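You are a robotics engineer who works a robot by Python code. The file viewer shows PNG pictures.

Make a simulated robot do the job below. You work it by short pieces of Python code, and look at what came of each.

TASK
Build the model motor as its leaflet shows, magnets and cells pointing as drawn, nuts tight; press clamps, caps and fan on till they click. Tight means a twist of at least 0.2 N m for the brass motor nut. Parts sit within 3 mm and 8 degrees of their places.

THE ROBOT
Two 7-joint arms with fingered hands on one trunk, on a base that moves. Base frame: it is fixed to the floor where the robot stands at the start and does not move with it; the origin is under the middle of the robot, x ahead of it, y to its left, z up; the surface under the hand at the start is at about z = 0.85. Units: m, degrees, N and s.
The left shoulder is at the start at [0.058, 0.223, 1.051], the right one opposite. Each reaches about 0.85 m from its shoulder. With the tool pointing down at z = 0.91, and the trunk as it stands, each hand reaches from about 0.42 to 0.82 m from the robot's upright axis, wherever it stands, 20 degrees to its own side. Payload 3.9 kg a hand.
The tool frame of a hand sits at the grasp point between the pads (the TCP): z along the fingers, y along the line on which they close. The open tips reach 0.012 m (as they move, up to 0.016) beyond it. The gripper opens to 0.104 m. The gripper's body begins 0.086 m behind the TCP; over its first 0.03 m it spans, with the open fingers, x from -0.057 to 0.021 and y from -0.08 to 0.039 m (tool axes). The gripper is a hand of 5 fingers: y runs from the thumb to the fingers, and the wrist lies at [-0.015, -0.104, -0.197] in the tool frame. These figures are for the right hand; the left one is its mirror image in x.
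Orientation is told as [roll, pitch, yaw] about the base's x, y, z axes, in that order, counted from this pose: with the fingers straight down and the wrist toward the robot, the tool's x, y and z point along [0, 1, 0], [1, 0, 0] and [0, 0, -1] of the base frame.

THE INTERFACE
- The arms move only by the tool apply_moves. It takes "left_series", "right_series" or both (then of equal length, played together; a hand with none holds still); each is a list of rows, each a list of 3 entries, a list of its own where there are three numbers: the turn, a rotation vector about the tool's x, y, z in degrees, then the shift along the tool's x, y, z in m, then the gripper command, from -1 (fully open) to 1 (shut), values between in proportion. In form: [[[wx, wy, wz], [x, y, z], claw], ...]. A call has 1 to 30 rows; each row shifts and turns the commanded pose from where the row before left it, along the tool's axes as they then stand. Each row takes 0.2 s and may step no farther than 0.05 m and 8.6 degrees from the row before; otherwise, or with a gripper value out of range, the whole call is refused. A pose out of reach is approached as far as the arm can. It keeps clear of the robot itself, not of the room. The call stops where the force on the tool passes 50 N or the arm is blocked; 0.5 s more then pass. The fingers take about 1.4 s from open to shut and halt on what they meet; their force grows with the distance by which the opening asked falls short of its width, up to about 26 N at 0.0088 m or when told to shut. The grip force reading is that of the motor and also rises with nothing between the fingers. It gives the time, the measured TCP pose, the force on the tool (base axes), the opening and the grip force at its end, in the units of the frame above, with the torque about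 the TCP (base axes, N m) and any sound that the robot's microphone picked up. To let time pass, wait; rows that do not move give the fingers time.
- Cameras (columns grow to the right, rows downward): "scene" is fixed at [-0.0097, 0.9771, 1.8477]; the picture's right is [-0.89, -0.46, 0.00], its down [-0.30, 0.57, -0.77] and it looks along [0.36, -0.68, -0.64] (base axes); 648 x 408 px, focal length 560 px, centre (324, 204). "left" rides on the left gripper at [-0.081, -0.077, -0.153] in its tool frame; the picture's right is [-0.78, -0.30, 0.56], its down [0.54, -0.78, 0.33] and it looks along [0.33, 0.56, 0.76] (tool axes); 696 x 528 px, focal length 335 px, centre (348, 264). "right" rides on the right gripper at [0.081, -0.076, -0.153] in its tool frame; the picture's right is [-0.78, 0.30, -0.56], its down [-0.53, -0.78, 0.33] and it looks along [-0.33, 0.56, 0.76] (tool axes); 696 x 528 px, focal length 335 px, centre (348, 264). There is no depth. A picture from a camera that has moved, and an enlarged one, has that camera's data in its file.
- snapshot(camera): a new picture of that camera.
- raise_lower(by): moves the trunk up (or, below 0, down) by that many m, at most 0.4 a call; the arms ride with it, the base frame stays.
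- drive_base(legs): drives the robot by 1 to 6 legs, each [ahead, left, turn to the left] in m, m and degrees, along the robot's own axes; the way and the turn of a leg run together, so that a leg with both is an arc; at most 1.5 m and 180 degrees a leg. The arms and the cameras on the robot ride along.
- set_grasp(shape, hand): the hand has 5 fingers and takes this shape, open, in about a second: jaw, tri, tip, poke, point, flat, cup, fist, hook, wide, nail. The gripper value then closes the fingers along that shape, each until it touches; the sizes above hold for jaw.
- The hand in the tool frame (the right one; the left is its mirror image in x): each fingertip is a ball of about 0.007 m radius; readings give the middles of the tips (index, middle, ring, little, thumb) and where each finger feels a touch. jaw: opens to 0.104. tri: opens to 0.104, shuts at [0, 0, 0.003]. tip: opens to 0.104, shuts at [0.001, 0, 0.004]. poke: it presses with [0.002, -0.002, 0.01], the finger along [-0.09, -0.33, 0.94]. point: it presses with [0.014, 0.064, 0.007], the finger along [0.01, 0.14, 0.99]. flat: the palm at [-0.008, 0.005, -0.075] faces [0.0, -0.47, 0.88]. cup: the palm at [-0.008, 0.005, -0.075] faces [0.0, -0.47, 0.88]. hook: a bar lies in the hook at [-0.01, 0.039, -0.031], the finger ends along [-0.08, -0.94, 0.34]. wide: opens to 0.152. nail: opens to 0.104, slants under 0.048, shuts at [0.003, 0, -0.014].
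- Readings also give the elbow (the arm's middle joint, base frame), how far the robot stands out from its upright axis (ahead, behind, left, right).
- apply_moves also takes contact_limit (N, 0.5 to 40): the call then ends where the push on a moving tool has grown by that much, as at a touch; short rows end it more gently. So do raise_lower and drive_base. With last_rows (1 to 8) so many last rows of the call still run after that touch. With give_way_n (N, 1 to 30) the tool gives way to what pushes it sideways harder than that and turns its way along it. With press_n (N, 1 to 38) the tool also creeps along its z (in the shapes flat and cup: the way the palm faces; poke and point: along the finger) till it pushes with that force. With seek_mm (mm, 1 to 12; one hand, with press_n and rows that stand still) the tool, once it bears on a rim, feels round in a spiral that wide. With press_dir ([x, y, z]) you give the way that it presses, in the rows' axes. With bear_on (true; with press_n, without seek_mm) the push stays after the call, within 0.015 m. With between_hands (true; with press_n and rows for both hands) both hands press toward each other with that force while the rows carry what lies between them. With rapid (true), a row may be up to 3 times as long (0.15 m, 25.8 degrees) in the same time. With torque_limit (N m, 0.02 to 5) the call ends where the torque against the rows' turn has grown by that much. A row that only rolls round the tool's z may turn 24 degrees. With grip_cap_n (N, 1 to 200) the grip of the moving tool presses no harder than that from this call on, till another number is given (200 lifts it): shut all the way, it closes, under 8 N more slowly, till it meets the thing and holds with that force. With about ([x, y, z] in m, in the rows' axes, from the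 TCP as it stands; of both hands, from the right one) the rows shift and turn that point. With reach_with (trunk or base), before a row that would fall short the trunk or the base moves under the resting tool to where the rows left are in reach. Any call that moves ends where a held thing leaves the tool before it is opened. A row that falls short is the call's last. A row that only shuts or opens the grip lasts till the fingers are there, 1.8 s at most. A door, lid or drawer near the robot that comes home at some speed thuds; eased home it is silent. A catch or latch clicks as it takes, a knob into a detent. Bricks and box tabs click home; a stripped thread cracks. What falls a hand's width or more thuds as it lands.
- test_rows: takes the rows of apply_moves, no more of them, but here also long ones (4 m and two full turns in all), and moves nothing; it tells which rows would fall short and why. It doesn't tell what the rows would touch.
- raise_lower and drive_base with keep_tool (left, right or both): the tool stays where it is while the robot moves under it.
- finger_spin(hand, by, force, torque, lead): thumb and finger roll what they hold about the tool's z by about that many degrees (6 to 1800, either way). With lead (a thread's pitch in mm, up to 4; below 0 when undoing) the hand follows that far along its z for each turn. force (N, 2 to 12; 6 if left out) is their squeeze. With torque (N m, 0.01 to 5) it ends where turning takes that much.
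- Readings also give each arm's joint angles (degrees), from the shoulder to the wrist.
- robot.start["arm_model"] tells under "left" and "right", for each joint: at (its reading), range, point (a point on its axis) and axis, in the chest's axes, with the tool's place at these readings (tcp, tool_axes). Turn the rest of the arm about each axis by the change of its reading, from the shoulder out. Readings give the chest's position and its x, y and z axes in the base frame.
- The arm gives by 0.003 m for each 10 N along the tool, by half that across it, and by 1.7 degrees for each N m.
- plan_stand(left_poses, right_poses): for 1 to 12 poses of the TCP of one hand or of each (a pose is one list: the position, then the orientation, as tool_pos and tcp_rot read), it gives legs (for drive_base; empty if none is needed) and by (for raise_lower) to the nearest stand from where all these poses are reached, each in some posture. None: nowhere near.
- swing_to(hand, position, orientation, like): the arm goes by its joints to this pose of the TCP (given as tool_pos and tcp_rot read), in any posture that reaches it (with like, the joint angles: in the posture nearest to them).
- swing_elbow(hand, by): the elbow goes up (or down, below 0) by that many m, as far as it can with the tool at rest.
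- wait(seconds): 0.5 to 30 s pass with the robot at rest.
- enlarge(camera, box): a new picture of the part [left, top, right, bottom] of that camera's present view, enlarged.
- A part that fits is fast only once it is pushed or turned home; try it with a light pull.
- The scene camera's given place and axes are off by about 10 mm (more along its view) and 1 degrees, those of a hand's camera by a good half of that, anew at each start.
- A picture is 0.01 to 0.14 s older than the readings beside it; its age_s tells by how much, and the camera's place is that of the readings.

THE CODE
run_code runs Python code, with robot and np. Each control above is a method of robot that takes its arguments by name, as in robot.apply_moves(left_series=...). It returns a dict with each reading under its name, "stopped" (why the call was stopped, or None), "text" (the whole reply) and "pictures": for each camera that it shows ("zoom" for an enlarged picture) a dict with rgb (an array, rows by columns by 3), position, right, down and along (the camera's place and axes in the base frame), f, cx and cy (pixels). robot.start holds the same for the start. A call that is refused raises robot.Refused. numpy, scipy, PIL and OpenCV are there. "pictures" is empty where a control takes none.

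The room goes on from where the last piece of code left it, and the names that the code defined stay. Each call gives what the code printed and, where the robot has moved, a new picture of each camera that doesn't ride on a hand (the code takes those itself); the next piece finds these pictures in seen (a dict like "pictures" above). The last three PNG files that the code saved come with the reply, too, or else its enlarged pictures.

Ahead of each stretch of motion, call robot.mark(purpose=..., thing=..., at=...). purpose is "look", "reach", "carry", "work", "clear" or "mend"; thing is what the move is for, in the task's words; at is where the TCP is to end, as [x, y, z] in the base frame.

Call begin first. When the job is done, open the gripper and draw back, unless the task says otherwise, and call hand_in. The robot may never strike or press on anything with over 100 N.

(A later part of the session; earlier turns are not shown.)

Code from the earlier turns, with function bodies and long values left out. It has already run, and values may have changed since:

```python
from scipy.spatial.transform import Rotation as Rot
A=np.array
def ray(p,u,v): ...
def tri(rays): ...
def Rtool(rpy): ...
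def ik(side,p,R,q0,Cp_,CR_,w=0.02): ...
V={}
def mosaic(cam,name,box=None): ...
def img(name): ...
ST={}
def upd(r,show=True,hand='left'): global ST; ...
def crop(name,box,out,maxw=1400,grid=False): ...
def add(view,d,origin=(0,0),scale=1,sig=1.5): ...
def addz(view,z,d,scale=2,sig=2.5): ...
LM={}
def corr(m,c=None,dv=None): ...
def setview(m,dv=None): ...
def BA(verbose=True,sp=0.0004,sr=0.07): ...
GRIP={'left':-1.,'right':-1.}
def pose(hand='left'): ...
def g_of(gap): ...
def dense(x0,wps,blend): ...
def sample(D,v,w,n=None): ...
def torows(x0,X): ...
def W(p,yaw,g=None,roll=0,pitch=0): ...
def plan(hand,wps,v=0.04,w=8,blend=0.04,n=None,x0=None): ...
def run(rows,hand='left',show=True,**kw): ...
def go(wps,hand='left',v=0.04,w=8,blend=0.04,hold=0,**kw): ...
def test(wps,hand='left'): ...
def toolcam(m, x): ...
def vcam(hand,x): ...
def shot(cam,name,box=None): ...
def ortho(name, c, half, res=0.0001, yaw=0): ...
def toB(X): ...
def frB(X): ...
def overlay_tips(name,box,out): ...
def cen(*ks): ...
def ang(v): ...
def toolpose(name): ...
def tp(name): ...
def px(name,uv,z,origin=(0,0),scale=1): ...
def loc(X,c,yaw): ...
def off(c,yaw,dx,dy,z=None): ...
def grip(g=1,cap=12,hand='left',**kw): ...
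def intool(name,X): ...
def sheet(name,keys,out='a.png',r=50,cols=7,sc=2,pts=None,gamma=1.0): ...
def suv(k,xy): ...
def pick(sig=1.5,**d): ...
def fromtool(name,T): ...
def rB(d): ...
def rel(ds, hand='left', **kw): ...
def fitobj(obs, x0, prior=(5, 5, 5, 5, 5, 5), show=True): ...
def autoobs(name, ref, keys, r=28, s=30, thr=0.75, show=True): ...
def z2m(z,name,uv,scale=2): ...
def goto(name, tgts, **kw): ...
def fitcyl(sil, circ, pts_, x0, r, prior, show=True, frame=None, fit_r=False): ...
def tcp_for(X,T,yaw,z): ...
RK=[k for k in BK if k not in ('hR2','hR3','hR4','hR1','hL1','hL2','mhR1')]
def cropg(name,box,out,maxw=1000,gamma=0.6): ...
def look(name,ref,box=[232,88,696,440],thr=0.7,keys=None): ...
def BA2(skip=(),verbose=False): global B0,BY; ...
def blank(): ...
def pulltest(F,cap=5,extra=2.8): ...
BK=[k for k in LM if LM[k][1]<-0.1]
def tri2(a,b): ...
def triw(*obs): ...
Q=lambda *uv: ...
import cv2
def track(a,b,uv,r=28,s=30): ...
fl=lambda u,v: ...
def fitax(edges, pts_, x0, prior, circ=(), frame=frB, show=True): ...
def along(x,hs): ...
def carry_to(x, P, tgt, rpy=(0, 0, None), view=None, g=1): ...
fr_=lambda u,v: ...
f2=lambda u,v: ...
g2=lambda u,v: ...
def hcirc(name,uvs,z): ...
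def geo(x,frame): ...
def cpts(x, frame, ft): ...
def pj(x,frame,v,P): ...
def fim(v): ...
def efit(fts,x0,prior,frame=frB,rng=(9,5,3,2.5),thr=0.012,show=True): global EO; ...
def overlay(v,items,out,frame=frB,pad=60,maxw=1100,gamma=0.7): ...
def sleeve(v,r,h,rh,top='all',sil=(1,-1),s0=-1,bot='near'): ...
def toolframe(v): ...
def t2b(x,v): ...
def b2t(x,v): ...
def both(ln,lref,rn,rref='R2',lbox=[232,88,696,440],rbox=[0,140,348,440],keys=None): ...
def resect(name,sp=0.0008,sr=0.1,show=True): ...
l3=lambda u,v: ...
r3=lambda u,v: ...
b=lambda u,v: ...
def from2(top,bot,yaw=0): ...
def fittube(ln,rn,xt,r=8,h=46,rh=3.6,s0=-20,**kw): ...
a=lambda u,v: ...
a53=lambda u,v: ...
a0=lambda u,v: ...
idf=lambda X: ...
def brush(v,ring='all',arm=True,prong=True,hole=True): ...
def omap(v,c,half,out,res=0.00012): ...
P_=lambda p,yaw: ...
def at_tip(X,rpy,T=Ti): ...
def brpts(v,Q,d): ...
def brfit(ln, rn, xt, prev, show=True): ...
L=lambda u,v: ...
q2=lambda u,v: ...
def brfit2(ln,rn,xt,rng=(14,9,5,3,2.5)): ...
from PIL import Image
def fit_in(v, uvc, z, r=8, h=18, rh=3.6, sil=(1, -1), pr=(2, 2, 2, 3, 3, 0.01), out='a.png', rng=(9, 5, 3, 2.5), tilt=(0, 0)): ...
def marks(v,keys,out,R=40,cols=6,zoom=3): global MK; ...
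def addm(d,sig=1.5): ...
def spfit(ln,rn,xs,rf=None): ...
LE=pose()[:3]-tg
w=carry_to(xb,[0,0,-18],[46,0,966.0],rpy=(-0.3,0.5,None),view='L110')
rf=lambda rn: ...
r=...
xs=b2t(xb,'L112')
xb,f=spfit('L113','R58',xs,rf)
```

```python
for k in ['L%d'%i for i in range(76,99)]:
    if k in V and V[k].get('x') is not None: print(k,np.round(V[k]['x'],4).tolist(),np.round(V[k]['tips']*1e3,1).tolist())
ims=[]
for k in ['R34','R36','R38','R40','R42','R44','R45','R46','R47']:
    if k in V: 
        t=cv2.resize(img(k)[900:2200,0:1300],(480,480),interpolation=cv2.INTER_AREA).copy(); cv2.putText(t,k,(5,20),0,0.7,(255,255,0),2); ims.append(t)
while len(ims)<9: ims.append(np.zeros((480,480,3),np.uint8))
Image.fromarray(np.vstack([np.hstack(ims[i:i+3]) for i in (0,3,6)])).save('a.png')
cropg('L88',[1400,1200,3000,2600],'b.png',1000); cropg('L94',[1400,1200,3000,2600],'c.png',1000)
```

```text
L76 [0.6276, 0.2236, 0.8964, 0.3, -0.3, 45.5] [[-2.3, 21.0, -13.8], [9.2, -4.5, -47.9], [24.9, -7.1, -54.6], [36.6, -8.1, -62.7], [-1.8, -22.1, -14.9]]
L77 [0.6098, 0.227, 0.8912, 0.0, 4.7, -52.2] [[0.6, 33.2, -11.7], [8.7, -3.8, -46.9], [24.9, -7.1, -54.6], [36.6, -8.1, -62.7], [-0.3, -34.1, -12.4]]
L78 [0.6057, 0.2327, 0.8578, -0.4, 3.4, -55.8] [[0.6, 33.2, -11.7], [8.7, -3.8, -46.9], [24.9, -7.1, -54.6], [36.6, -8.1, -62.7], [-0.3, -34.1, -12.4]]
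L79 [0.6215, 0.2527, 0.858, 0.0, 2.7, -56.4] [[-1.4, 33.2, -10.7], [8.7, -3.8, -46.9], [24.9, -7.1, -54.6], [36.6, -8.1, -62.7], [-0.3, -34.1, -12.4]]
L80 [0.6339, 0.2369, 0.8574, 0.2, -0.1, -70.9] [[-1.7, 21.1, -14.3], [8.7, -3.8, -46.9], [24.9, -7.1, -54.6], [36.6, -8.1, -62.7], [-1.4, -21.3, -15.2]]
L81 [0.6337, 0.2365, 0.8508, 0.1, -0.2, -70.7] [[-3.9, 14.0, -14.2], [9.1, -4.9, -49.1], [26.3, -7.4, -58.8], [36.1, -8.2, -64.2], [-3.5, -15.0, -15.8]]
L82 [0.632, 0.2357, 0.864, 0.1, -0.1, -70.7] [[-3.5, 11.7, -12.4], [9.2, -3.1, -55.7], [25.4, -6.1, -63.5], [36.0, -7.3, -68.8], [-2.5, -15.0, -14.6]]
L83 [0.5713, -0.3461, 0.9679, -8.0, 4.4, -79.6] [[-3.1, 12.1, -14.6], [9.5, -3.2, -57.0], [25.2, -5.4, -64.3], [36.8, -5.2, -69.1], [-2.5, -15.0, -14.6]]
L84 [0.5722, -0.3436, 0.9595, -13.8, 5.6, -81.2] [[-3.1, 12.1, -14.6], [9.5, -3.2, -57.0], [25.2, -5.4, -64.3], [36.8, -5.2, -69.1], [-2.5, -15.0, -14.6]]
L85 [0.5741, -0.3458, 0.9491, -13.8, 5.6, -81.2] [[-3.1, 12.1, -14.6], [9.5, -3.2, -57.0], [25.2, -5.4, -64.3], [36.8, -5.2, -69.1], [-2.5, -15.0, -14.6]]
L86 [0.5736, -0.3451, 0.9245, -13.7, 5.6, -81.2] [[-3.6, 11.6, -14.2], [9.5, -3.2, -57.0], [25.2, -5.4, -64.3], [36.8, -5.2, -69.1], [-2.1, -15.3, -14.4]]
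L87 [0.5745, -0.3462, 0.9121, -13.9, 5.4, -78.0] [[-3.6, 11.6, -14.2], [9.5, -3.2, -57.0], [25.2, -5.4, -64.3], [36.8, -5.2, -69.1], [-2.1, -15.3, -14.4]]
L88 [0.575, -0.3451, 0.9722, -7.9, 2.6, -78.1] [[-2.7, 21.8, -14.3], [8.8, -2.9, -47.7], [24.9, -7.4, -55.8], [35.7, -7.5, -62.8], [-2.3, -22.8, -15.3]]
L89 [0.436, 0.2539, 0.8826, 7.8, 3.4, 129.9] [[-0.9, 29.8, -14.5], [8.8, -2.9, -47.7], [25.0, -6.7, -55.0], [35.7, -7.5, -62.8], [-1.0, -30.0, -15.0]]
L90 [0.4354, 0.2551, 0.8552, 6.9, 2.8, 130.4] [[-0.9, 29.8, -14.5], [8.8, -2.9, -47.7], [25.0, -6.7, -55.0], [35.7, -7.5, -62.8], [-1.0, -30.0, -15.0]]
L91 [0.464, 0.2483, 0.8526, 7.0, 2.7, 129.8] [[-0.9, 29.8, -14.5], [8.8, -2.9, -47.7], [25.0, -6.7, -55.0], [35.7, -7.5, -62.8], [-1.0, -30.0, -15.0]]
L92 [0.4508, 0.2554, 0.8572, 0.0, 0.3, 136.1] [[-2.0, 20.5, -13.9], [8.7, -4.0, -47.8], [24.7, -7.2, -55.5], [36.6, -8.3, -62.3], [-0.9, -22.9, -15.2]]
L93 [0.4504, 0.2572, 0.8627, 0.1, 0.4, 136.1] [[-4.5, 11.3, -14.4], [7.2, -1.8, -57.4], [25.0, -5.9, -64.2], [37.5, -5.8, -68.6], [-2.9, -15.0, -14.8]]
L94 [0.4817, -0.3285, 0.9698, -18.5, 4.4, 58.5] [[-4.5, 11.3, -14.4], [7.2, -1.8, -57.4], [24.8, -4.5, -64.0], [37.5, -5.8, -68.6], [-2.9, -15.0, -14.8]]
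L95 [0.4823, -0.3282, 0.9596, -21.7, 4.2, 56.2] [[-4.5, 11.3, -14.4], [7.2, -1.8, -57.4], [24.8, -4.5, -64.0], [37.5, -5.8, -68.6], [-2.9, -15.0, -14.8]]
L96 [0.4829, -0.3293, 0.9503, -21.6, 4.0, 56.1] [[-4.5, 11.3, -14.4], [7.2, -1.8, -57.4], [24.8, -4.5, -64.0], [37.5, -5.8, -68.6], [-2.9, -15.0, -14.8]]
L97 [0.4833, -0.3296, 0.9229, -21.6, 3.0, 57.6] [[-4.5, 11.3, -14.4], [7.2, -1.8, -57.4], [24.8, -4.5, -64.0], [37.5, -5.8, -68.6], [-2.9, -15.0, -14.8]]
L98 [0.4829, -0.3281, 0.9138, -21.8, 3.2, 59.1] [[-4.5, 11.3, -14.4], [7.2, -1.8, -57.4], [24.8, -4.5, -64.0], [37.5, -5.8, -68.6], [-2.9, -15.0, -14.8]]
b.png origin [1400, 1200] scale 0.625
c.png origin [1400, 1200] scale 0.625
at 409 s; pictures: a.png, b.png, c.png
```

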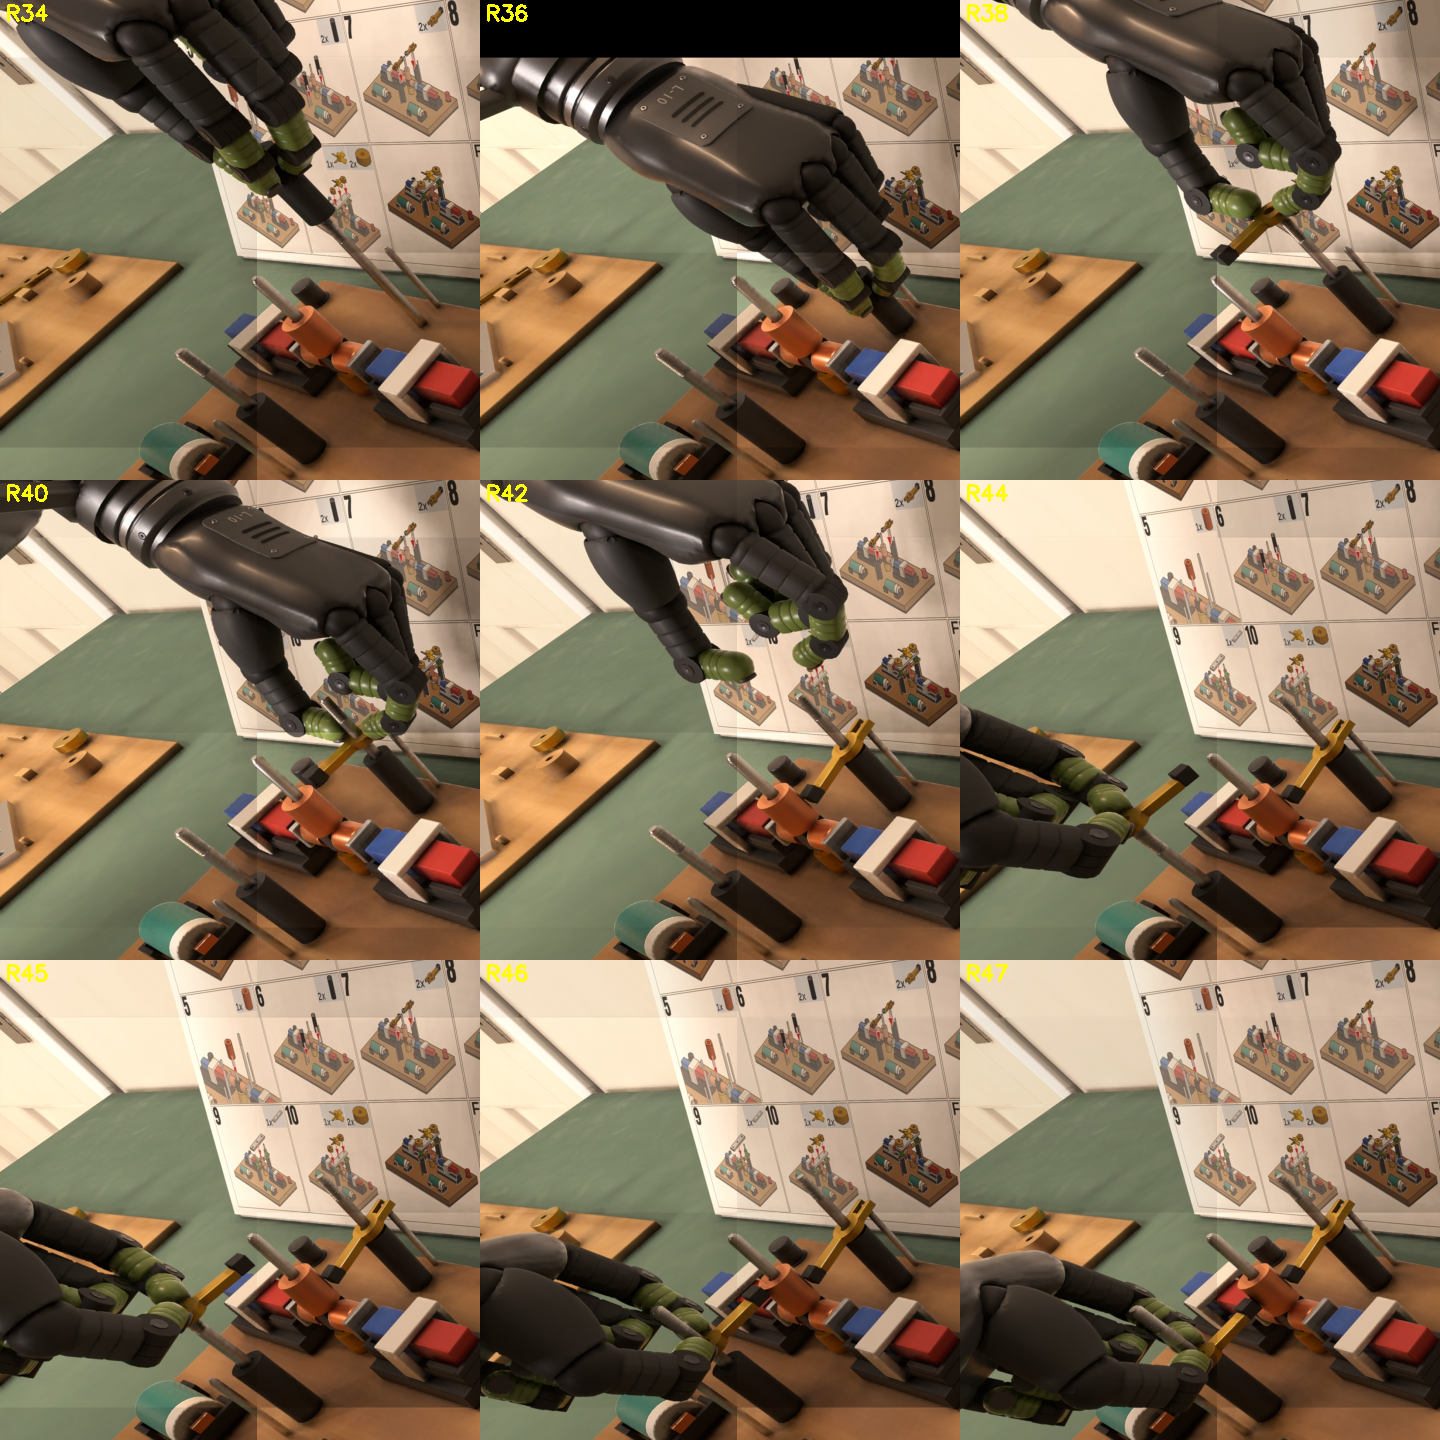

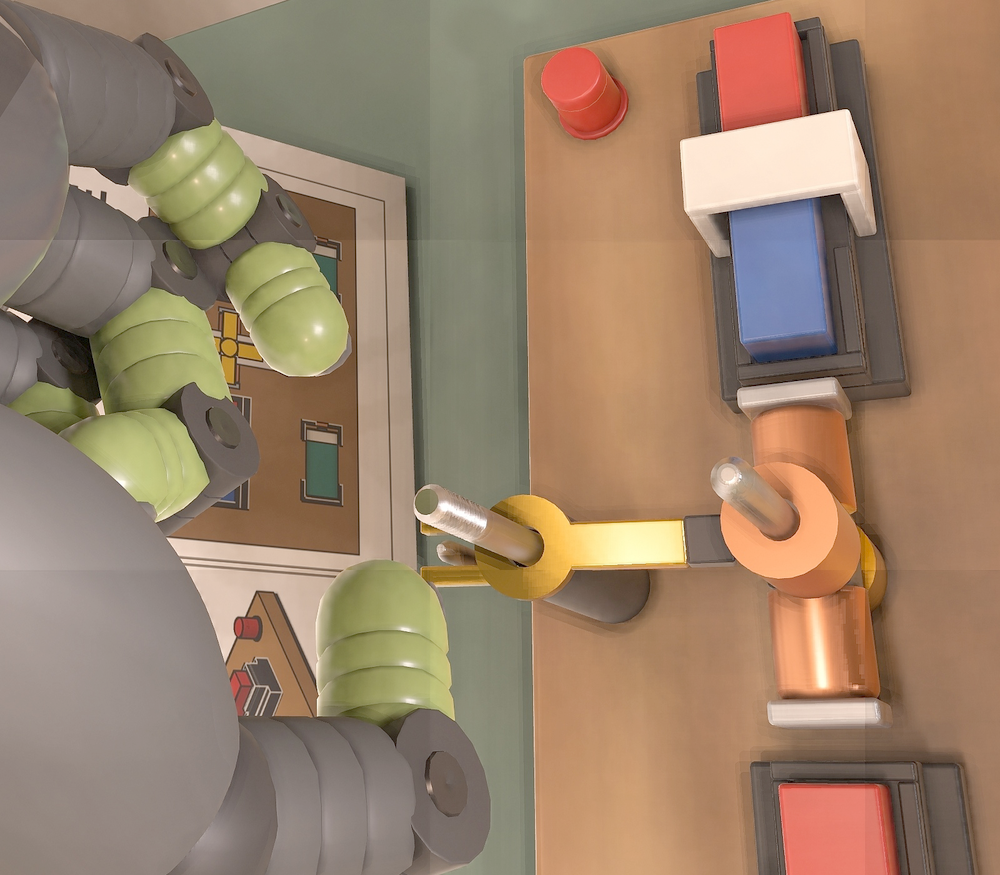

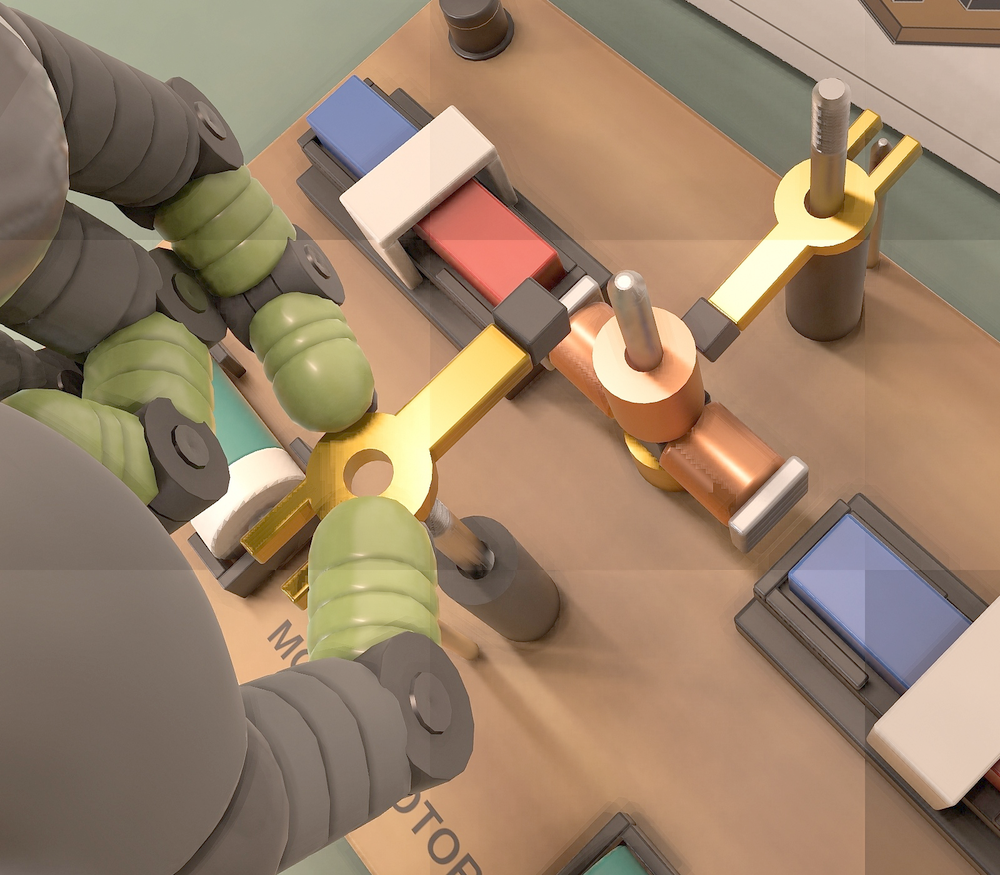

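```python
cropg('R38',[550,1050,1150,1650],'a.png',1000); cropg('L83',[1400,1200,2400,2200],'b.png',1000); cropg('R44',[0,1450,700,2150],'c.png',1000)
```

```text
a.png origin [550, 1050] scale 1.6667
b.png origin [1400, 1200] scale 1.0
c.png origin [0, 1450] scale 1.4286
at 409 s; pictures: a.png, b.png, c.png
```

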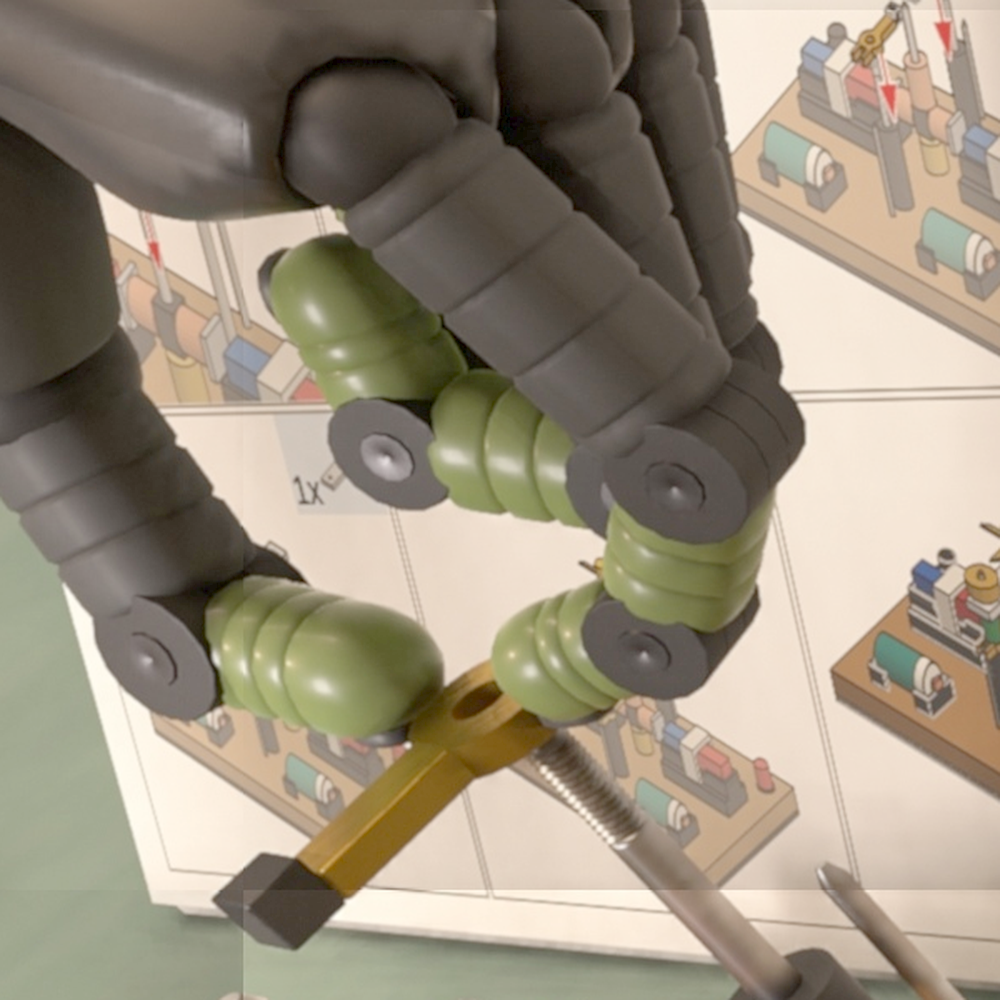

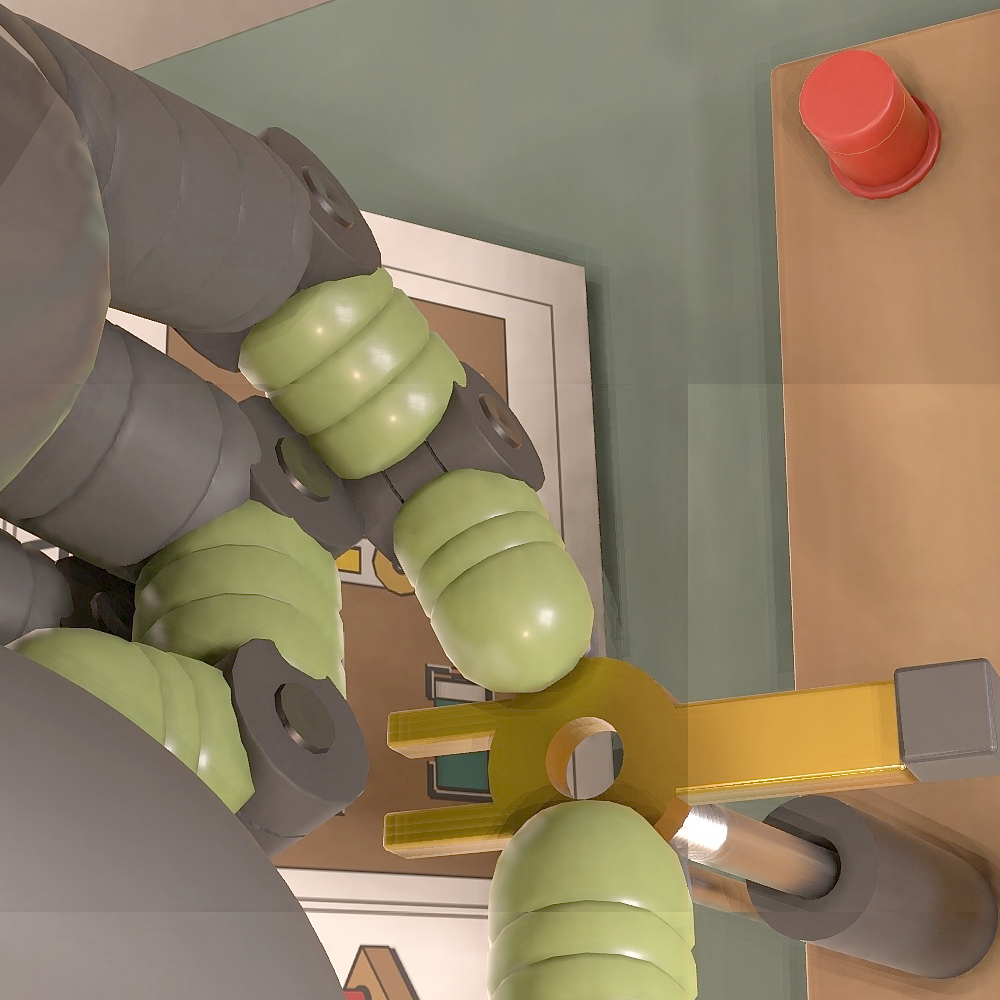

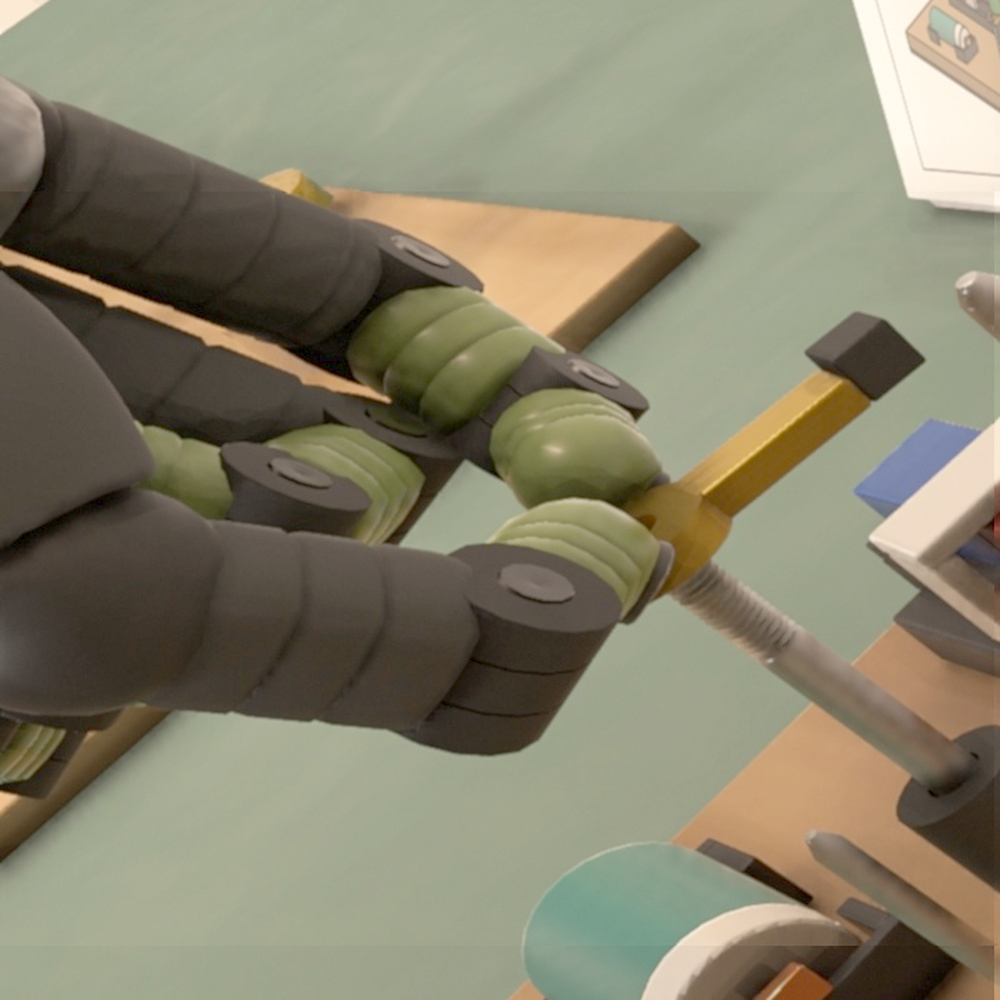

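```python
def t3(a,b,v):
    X,e=tri([ray(V[a[0]],*a[1]),ray(V[b[0]],*b[1])]); return np.round(intool(v,X)*1e3,1),round(e[0]*1e3,2)
R=lambda u,v:(550+u/1.6667,1050+v/1.6667); L=lambda u,v:(1400+u,1200+v)
print('mid DIP',t3(('R38',R(388,456)),('L83',L(306,716)),'L83'))
print('idx DIP',t3(('R38',R(645,652)),('L83',L(502,420)),'L83'))
print('idx PIP',t3(('R38',R(677,488)),('L83',L(328,197)),'L83'))
R=lambda u,v:(u/1.4286,1450+v/1.4286); L=lambda u,v:(1400+u/0.625,1200+v/0.625)
print('mid DIP',t3(('R44',R(300,471)),('L94',L(191,447)),'L94'))
print('mid PIP',t3(('R44',R(400,420)),('L94',L(188,292)),'L94'))
print('thumb IP',t3(('R44',R(535,582)),('L94',L(430,703)),'L94'))
# plate holes
def plate(v,rh=(3.6,3.6,3.6),holes=(-46,0,46),sides=(1,-1),ends=(1,-1),xr=(-56,56)):
    f=[('c',v,0,r,'all',(h,0)) for h,r in zip((-46,0,46),rh) if h in holes]
    f+=[('l',v,(xr[0],11*s,0),(xr[1],11*s,0)) for s in sides]+[('l',v,(58*e,-10,0),(58*e,10,0)) for e in ends]
    return f
for h,uv in {'pL':[(603,299),(612,281),(630,278),(639,289),(630,306),(612,310)],'pM':[(804,148),(814,131),(836,126),(847,137),(836,155),(812,160)]}.items():
    print(h,hcirc('L107',[(1500+u/0.5232,700+v/0.5232) for u,v in uv],0.865))
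x0=np.r_[LM['pM']*1e3,0,0,63.5]
for rh in [(3.4,3.4,3.4),(3.6,3.6,3.6),(3.8,3.8,3.8),(4,4,4)]:
    xp=efit(plate('L107',rh,ends=(1,)),x0,(1,1,0.3,0.2,0.2,2),frame=idf)
overlay('L107',[(xp,plate('L107',(3.6,3.6,3.6),ends=(1,)))],'a.png',frame=idf,maxw=1400)
```

```text
mid DIP (array([  3.9,   1.3, -34.7]), 0.75)
idx DIP (array([ -9.1,  31.2, -12.6]), 1.45)
idx PIP (array([-10.2,  48.1, -32.5]), 1.46)
mid DIP (array([  6.3,   4.3, -31. ]), 1.2)
mid PIP (array([  7.7,  34.7, -21.2]), 1.87)
thumb IP (array([ -5.6, -34.6, -13.7]), 0.02)
pL (array([0.5616, 0.1658, 0.865 ]), np.float64(0.0037592827365656037), array([-0.07,  0.06, -0.03, -0.  ,  0.  ,  0.04]))
pM (array([0.541 , 0.1247, 0.865 ]), np.float64(0.003779357384402178), array([-0.1 , -0.  ,  0.04,  0.01, -0.1 ,  0.14]))
efit [540.8  124.71 865.17   0.02  -0.03  63.4 ] sd [0.11 0.11 0.19 0.18 0.17 0.14] [(18, 0.6), (17, 1.5), (12, 2.0), (14, 0.0), (10, 0.4), (7, 0.3)]
efit [540.96 124.69 864.92  -0.02  -0.11  63.44] sd [0.09 0.07 0.15 0.18 0.15 0.11] [(30, 0.5), (35, 0.5), (36, 0.7), (14, 0.1), (11, 0.2), (14, 0.1)]
efit [541.07 124.67 864.77   0.07  -0.07  63.44] sd [0.1  0.08 0.17 0.18 0.17 0.13] [(29, 0.8), (33, 0.9), (40, 1.0), (14, 0.1), (11, 0.1), (12, 0.3)]
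efit [540.82 124.72 865.11   0.07  -0.04  63.42] sd [0.1  0.08 0.17 0.18 0.18 0.14] [(24, 1.0), (10, 1.7), (9, 2.3), (14, 0.2), (13, 0.1), (13, 0.2)]
a.png origin [2489, 449] scale 1.0744
at 409 s; pictures: a.png
```

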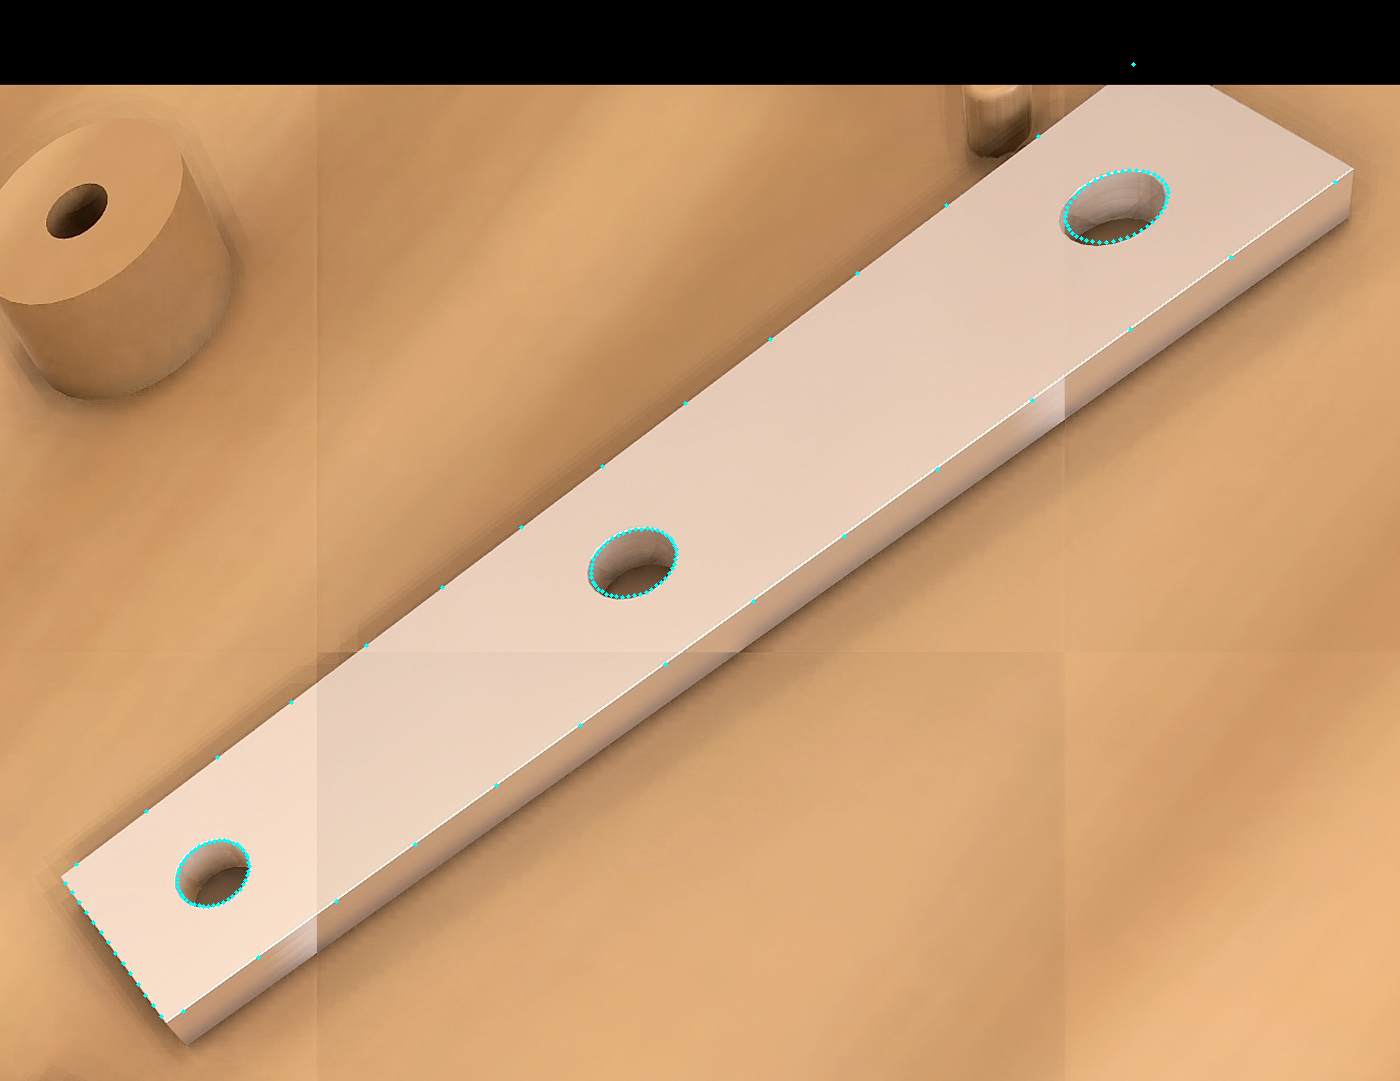

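```python
for z in (0.875,0.88,0.885):
    print(z,hcirc('L107',[(2489+u/1.0744,449+v/1.0744) for u,v in [(130,119),(178,150),(180,200),(130,270),(40,303),(0,292),(60,138)]],z))
print(hcirc('L107',[(2489+u/1.0744,449+v/1.0744) for u,v in [(236,265),(215,330),(170,375),(100,400),(55,390)]],0.8595))
PM=A([0.541,0.1247,0.865]); h=tcp_for(PM,[-0.0028,0,0],-26.55,0.90); print(h)
st=A([0.6147,0.0885,0.88]); 
test([W(pose()[:3]+[0,0,0.06],-95),W(h,-26.55),W(h-[0,0,0.05],-26.55),W(h+[0,0,0.08],-26.55),W([0.529,-0.3377,0.99],-99.55),W([0.529,-0.3377,0.933],-99.55)])
```

```text
0.875 (array([0.6145, 0.1037, 0.875 ]), np.float64(0.011943775167030971), array([-0.03, -0.38,  0.01,  0.44, -0.17, -0.17,  0.28]))
0.88 (array([0.6099, 0.1071, 0.88  ]), np.float64(0.01160757288379067), array([-0.02, -0.37,  0.01,  0.42, -0.16, -0.17,  0.27]))
0.885 (array([0.6053, 0.1105, 0.885 ]), np.float64(0.011271370600517985), array([-0.02, -0.36,  0.01,  0.41, -0.16, -0.16,  0.26]))
(array([0.6137, 0.1045, 0.8595]), np.float64(0.012187788026386483), array([ 0.03, -0.08,  0.08, -0.02, -0.  ]))
[0.5423 0.1272 0.9   ]
every row is in reach
left fingertips at the last pose, as now bent (base frame): [[0.521, -0.34, 0.928], [0.536, -0.349, 0.927], [0.554, -0.337, 0.995], [0.566, -0.338, 1.0], [0.531, -0.324, 0.928]]
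at 409 s; pictures: scene
```

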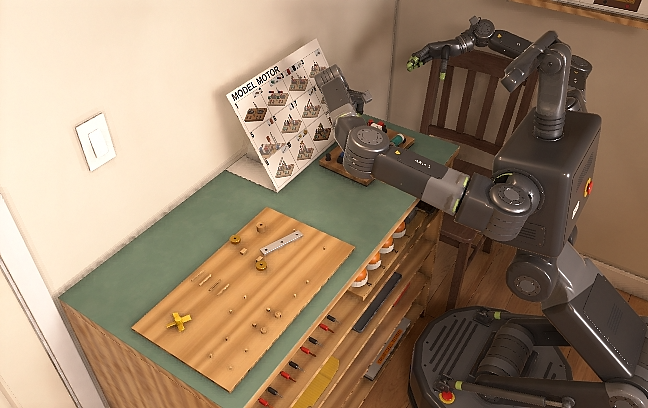

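```python
p=pose()
robot.mark(purpose='clear',thing='green spacer',at=[float(p[0]),float(p[1]),0.992])
grip(g_of(0.027),6)
go([W(p[:3]+[-0.001,0.001,0.052],-95,g_of(0.028),1,-1.5)],v=0.015,contact_limit=4)
h=tcp_for(PM,[-0.0028,0,0],-26.55,0.875)
robot.mark(purpose='reach',thing='bridge plate',at=[float(h[0]),float(h[1]),0.851])
upd(robot.set_grasp(shape='nail',hand='left')); GRIP['left']=-1
shot('left','L114',[232,88,696,440]); shot('right','R59',[0,140,348,440])
go([W([0.553,-0.22,0.995],-85,g_of(0.08)),W([0.543,0.06,0.95],-38,g_of(0.036)),W(h+[0,0,0.02],-26.55,g_of(0.033)),W(h,-26.55,g_of(0.033))],v=0.04,blend=0.03)
LE=pose()[:3]-h; print(h,LE,ST['left_fingertips'])
shot('left','L115',[232,88,696,440]); crop('L115',[1500,700,4176,2640],'a.png',1400); crop('L114',[1500,700,4176,2640],'b.png',1400); crop('R59',[300,1150,1400,2250],'c.png',1000)
```

```text
t=410.6 stop=None pos=[0.5674, -0.3451, 0.9396] rot=[1.9, -3.1, -94.7] F=[-0.8, 0.1, -0.8] T=[0.02, 0.04, 0.02] gap=0.0271 grip=0.0 q=[108.1, 9.9, -92.4, 54.8, 125.3, -64.5, -48.9]
   > left joints allow a turn about the tool's z of: [20.0, -130.0]
t=413.2 stop=None pos=[0.5667, -0.3437, 0.9912] rot=[0.9, -1.5, -95.2] F=[0.0, -0.3, -0.1] T=[-0.05, 0.0, -0.02] gap=0.0271 grip=0.1 q=[112.2, 6.5, -89.6, 47.6, 126.0, -72.8, -48.7]
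   > left joints allow a turn about the tool's z of: [20.0, -120.0]
t=414.1 stop=None pos=[0.5665, -0.344, 0.9908] rot=[0.9, -1.5, -95.2] F=[-0.8, 0.1, 0.3] T=[0.0, 0.01, -0.03] gap=0.0956 grip=0.0 q=[112.2, 6.5, -89.6, 47.6, 126.0, -72.8, -48.7]
t=418.4 stop=None pos=[0.5455, 0.1265, 0.8751] rot=[0.4, 0.0, -26.8] F=[-0.3, 0.1, -0.8] T=[0.01, 0.0, -0.02] gap=0.0316 grip=0.1 q=[118.3, 78.0, -109.7, 98.2, 93.7, -51.5, -0.5]
   > left joints allow a turn about the tool's z of: [150.0, -190.0]
[0.5423 0.1272 0.875 ] [ 0.0032 -0.0007  0.0001] [[-0.0016, 0.0243, -0.0128], [0.0088, -0.004, -0.047], [0.025, -0.0065, -0.0543], [0.0358, -0.0081, -0.0606], [-0.0014, -0.0244, -0.0153]]
a.png origin [1500, 700] scale 0.5232
b.png origin [1500, 700] scale 0.5232
c.png origin [300, 1150] scale 0.9091
at 418 s; pictures: scene, a.png, b.png, c.png
```

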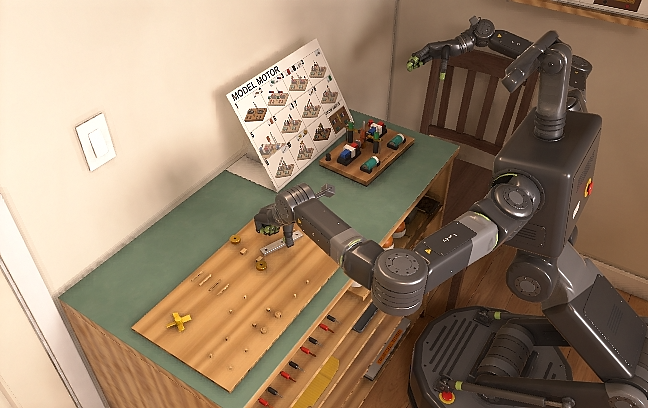

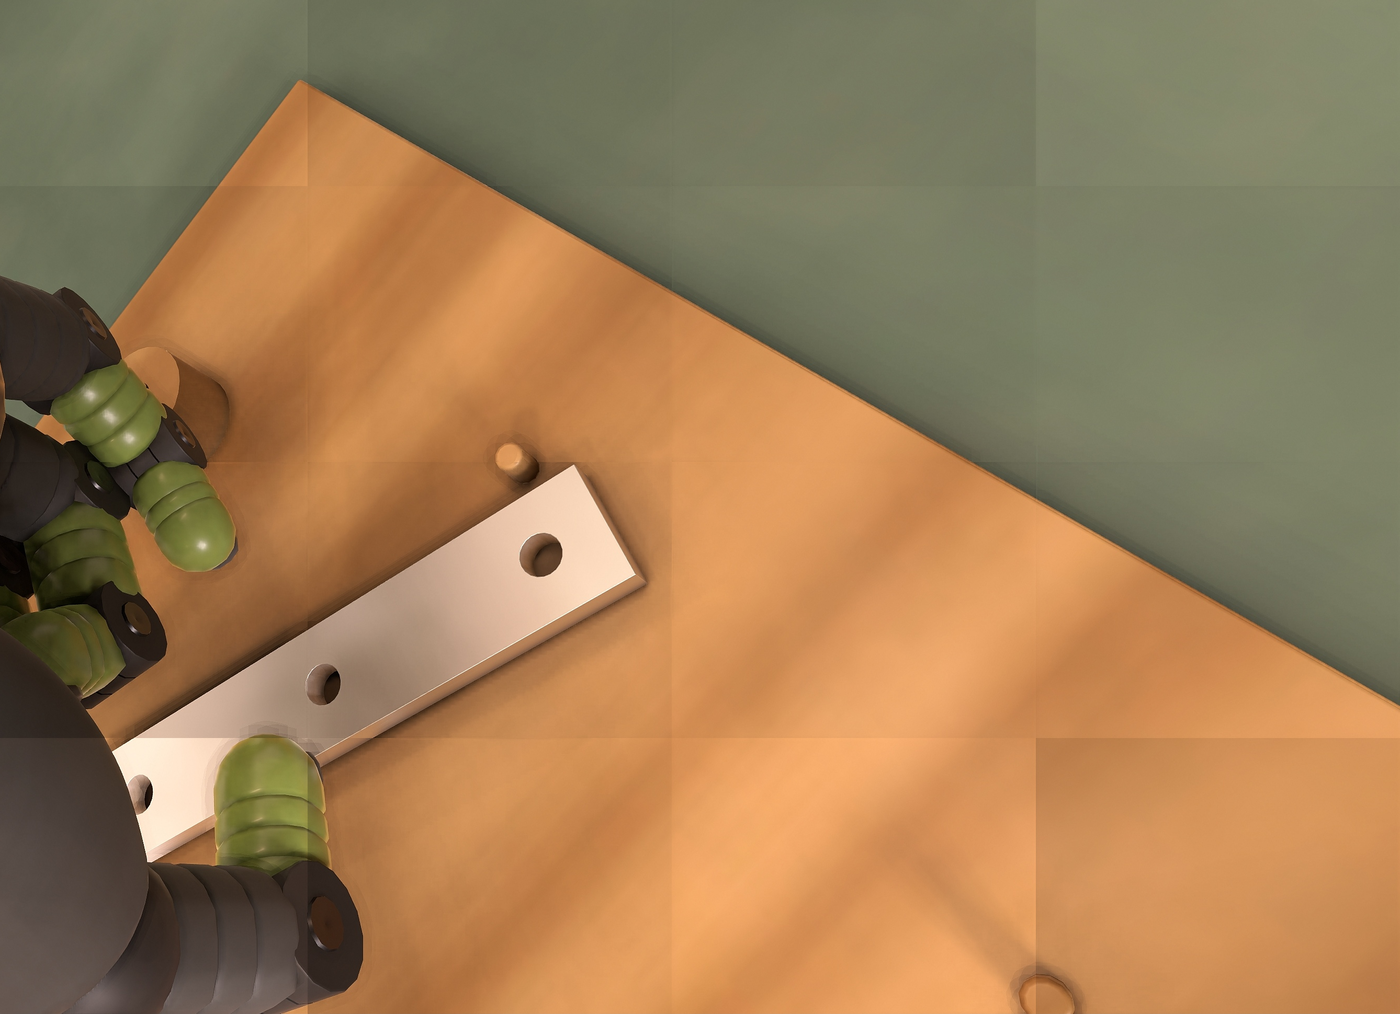

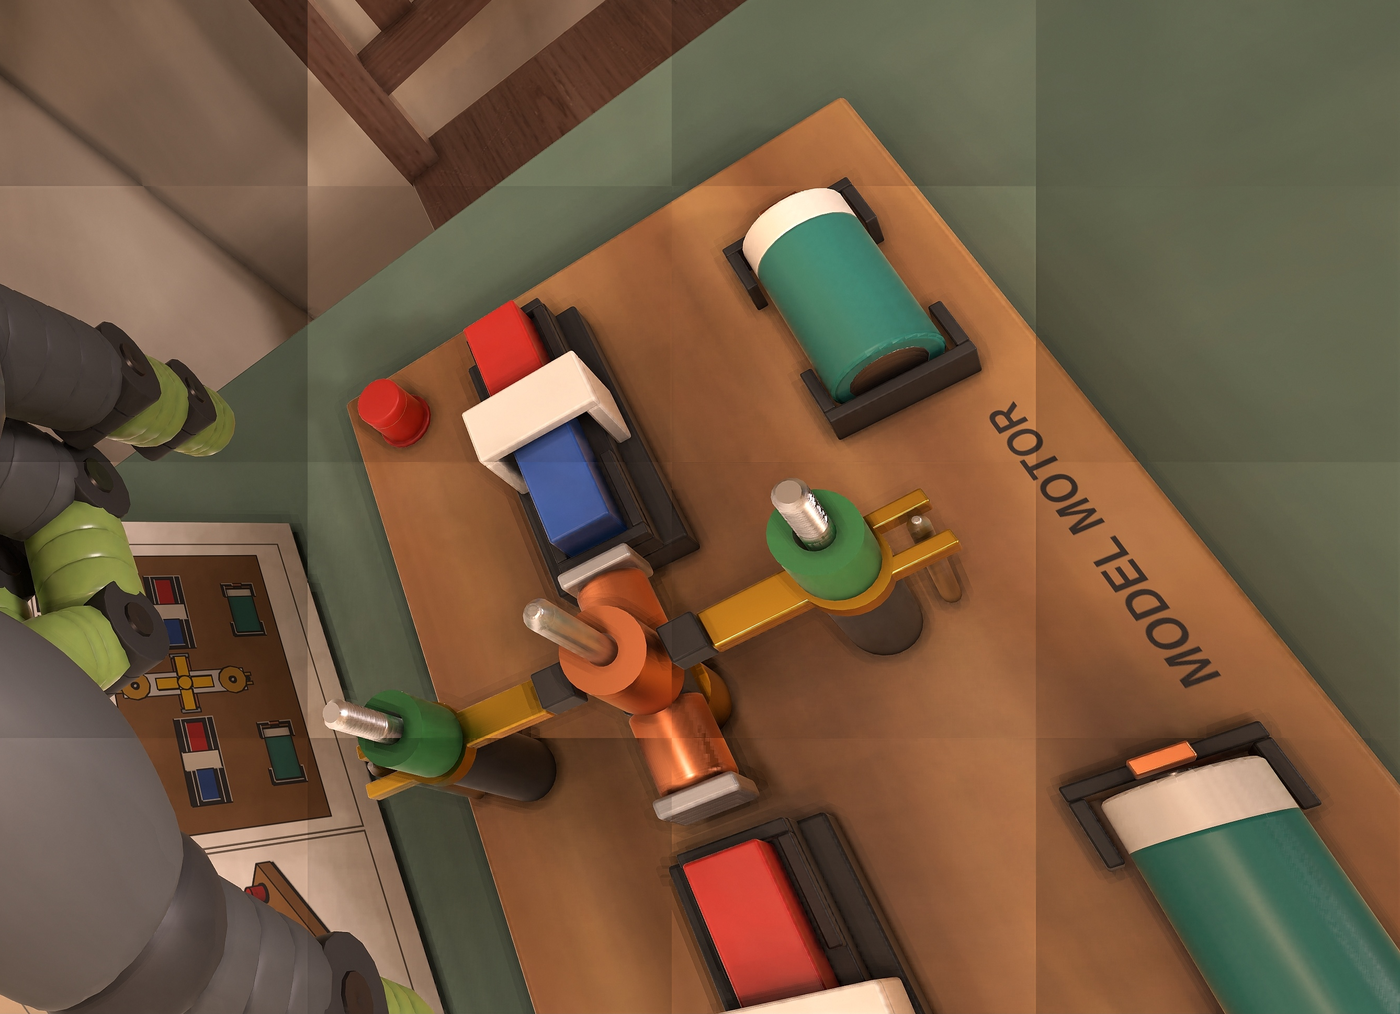

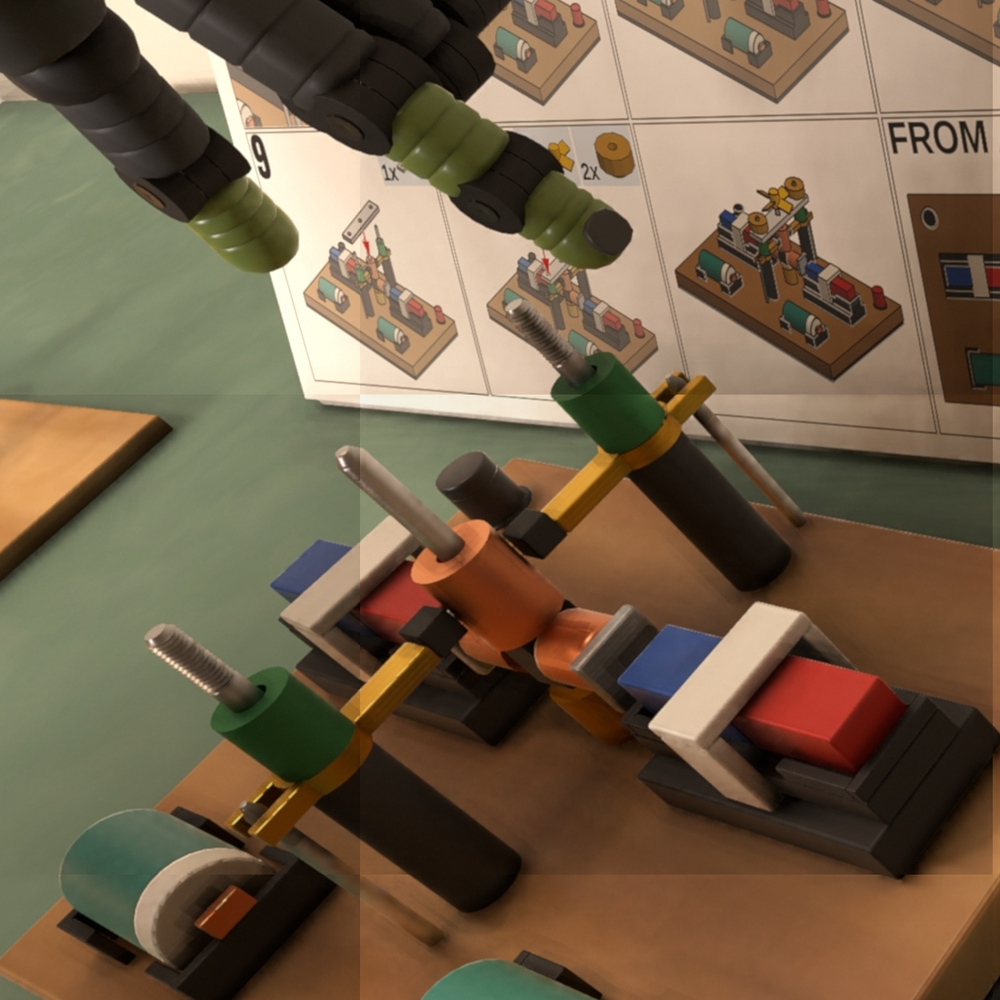

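```python
add('L115',{'pM':(323.5,684.5),'pR':(541,555),'pc2':(576,464),'pc3':(640,576),'trayBR':(301,81)},origin=(1500,700),scale=0.5232,sig=2); resect('L115')
xw=np.r_[540.96,124.69,864.95,0,0,63.44]
def w2t(x,v):
    c,R=geo(x,idf); p,Rt=toolpose(v); Rz=Rt@Rtool([0,0,0]).T; return np.r_[Rz.T@(c-p)*1e3,Rot.from_matrix(Rz.T@R).as_euler('xyz',degrees=True)]
print(w2t(xw,'L115'))
RH=(3.7,3.7,3.7)
f=plate('L115',RH,holes=(-46,0),ends=(-1,),sides=(-1,),xr=(-56,30))+[('l','L115',(-56,11,0),(-10,11,0))]
xp=efit(f,w2t(xw,'L115'),(2,2,2,0.5,0.5,2),frame=toolframe('L115'))
overlay('L115',[(xp,f)],'a.png',frame=toolframe('L115'),maxw=1200)
autoobs('L114','L110',BK,r=40,s=45,thr=0.7,show=False); resect('L114'); autoobs('R59','R49',RK,r=40,s=45,thr=0.7,show=False); resect('R59')
cropg('L114',[2440,1790,2640,1990],'b.png',600,1.0); cropg('R59',[640,1610,740,1710],'c.png',600,1.0)
```

```text
L115 dv [-1.02  0.35 -0.04] [-0.04 -0.02  0.03] {'pM': 1.7, 'pR': 2.8, 'pc2': 2.3, 'pc3': 4.3, 'trayBR': 2.3}
[-3.0914 -4.8904 -9.462   0.0067  0.2568 90.1033]
efit [-2.65 -4.34 -9.99 -0.02  0.25 90.09] sd [0.11 0.11 0.24 0.35 0.34 0.16] [(38, 0.2), (40, 0.2), (14, 0.1), (13, 0.3), (13, 0.1)]
a.png origin [1796, 1537] scale 1.2333
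L114 dv [ 0.29 -0.13 -0.26] [-0.13  0.04  0.02] {'hL3': 2.0, 'hL4': 1.1, 'mhL2': 2.6, 'mhL3': 1.4, 'pinF': 0.7, 'postF': 0.3, 'bBR': 4.5, 'hR4': 1.0, 'mhR3': 0.4, 'gL_rf': 1.0, 'gL_rn': 2.3, 'gR_bf': 3.4, 'gR_rf': 4.1, 'gR_rn': 5.5}
R59 dv [ 0.2   0.28 -2.61] [-0.03 -0.02  0.07] {'bFL': 1.9, 'hL4': 2.8, 'postF': 0.9, 'postR': 0.3, 'bBR': 0.9, 'mhR2': 1.2}
b.png origin [2440, 1790] scale 3.0
c.png origin [640, 1610] scale 6.0
at 418 s; pictures: a.png, b.png, c.png
```

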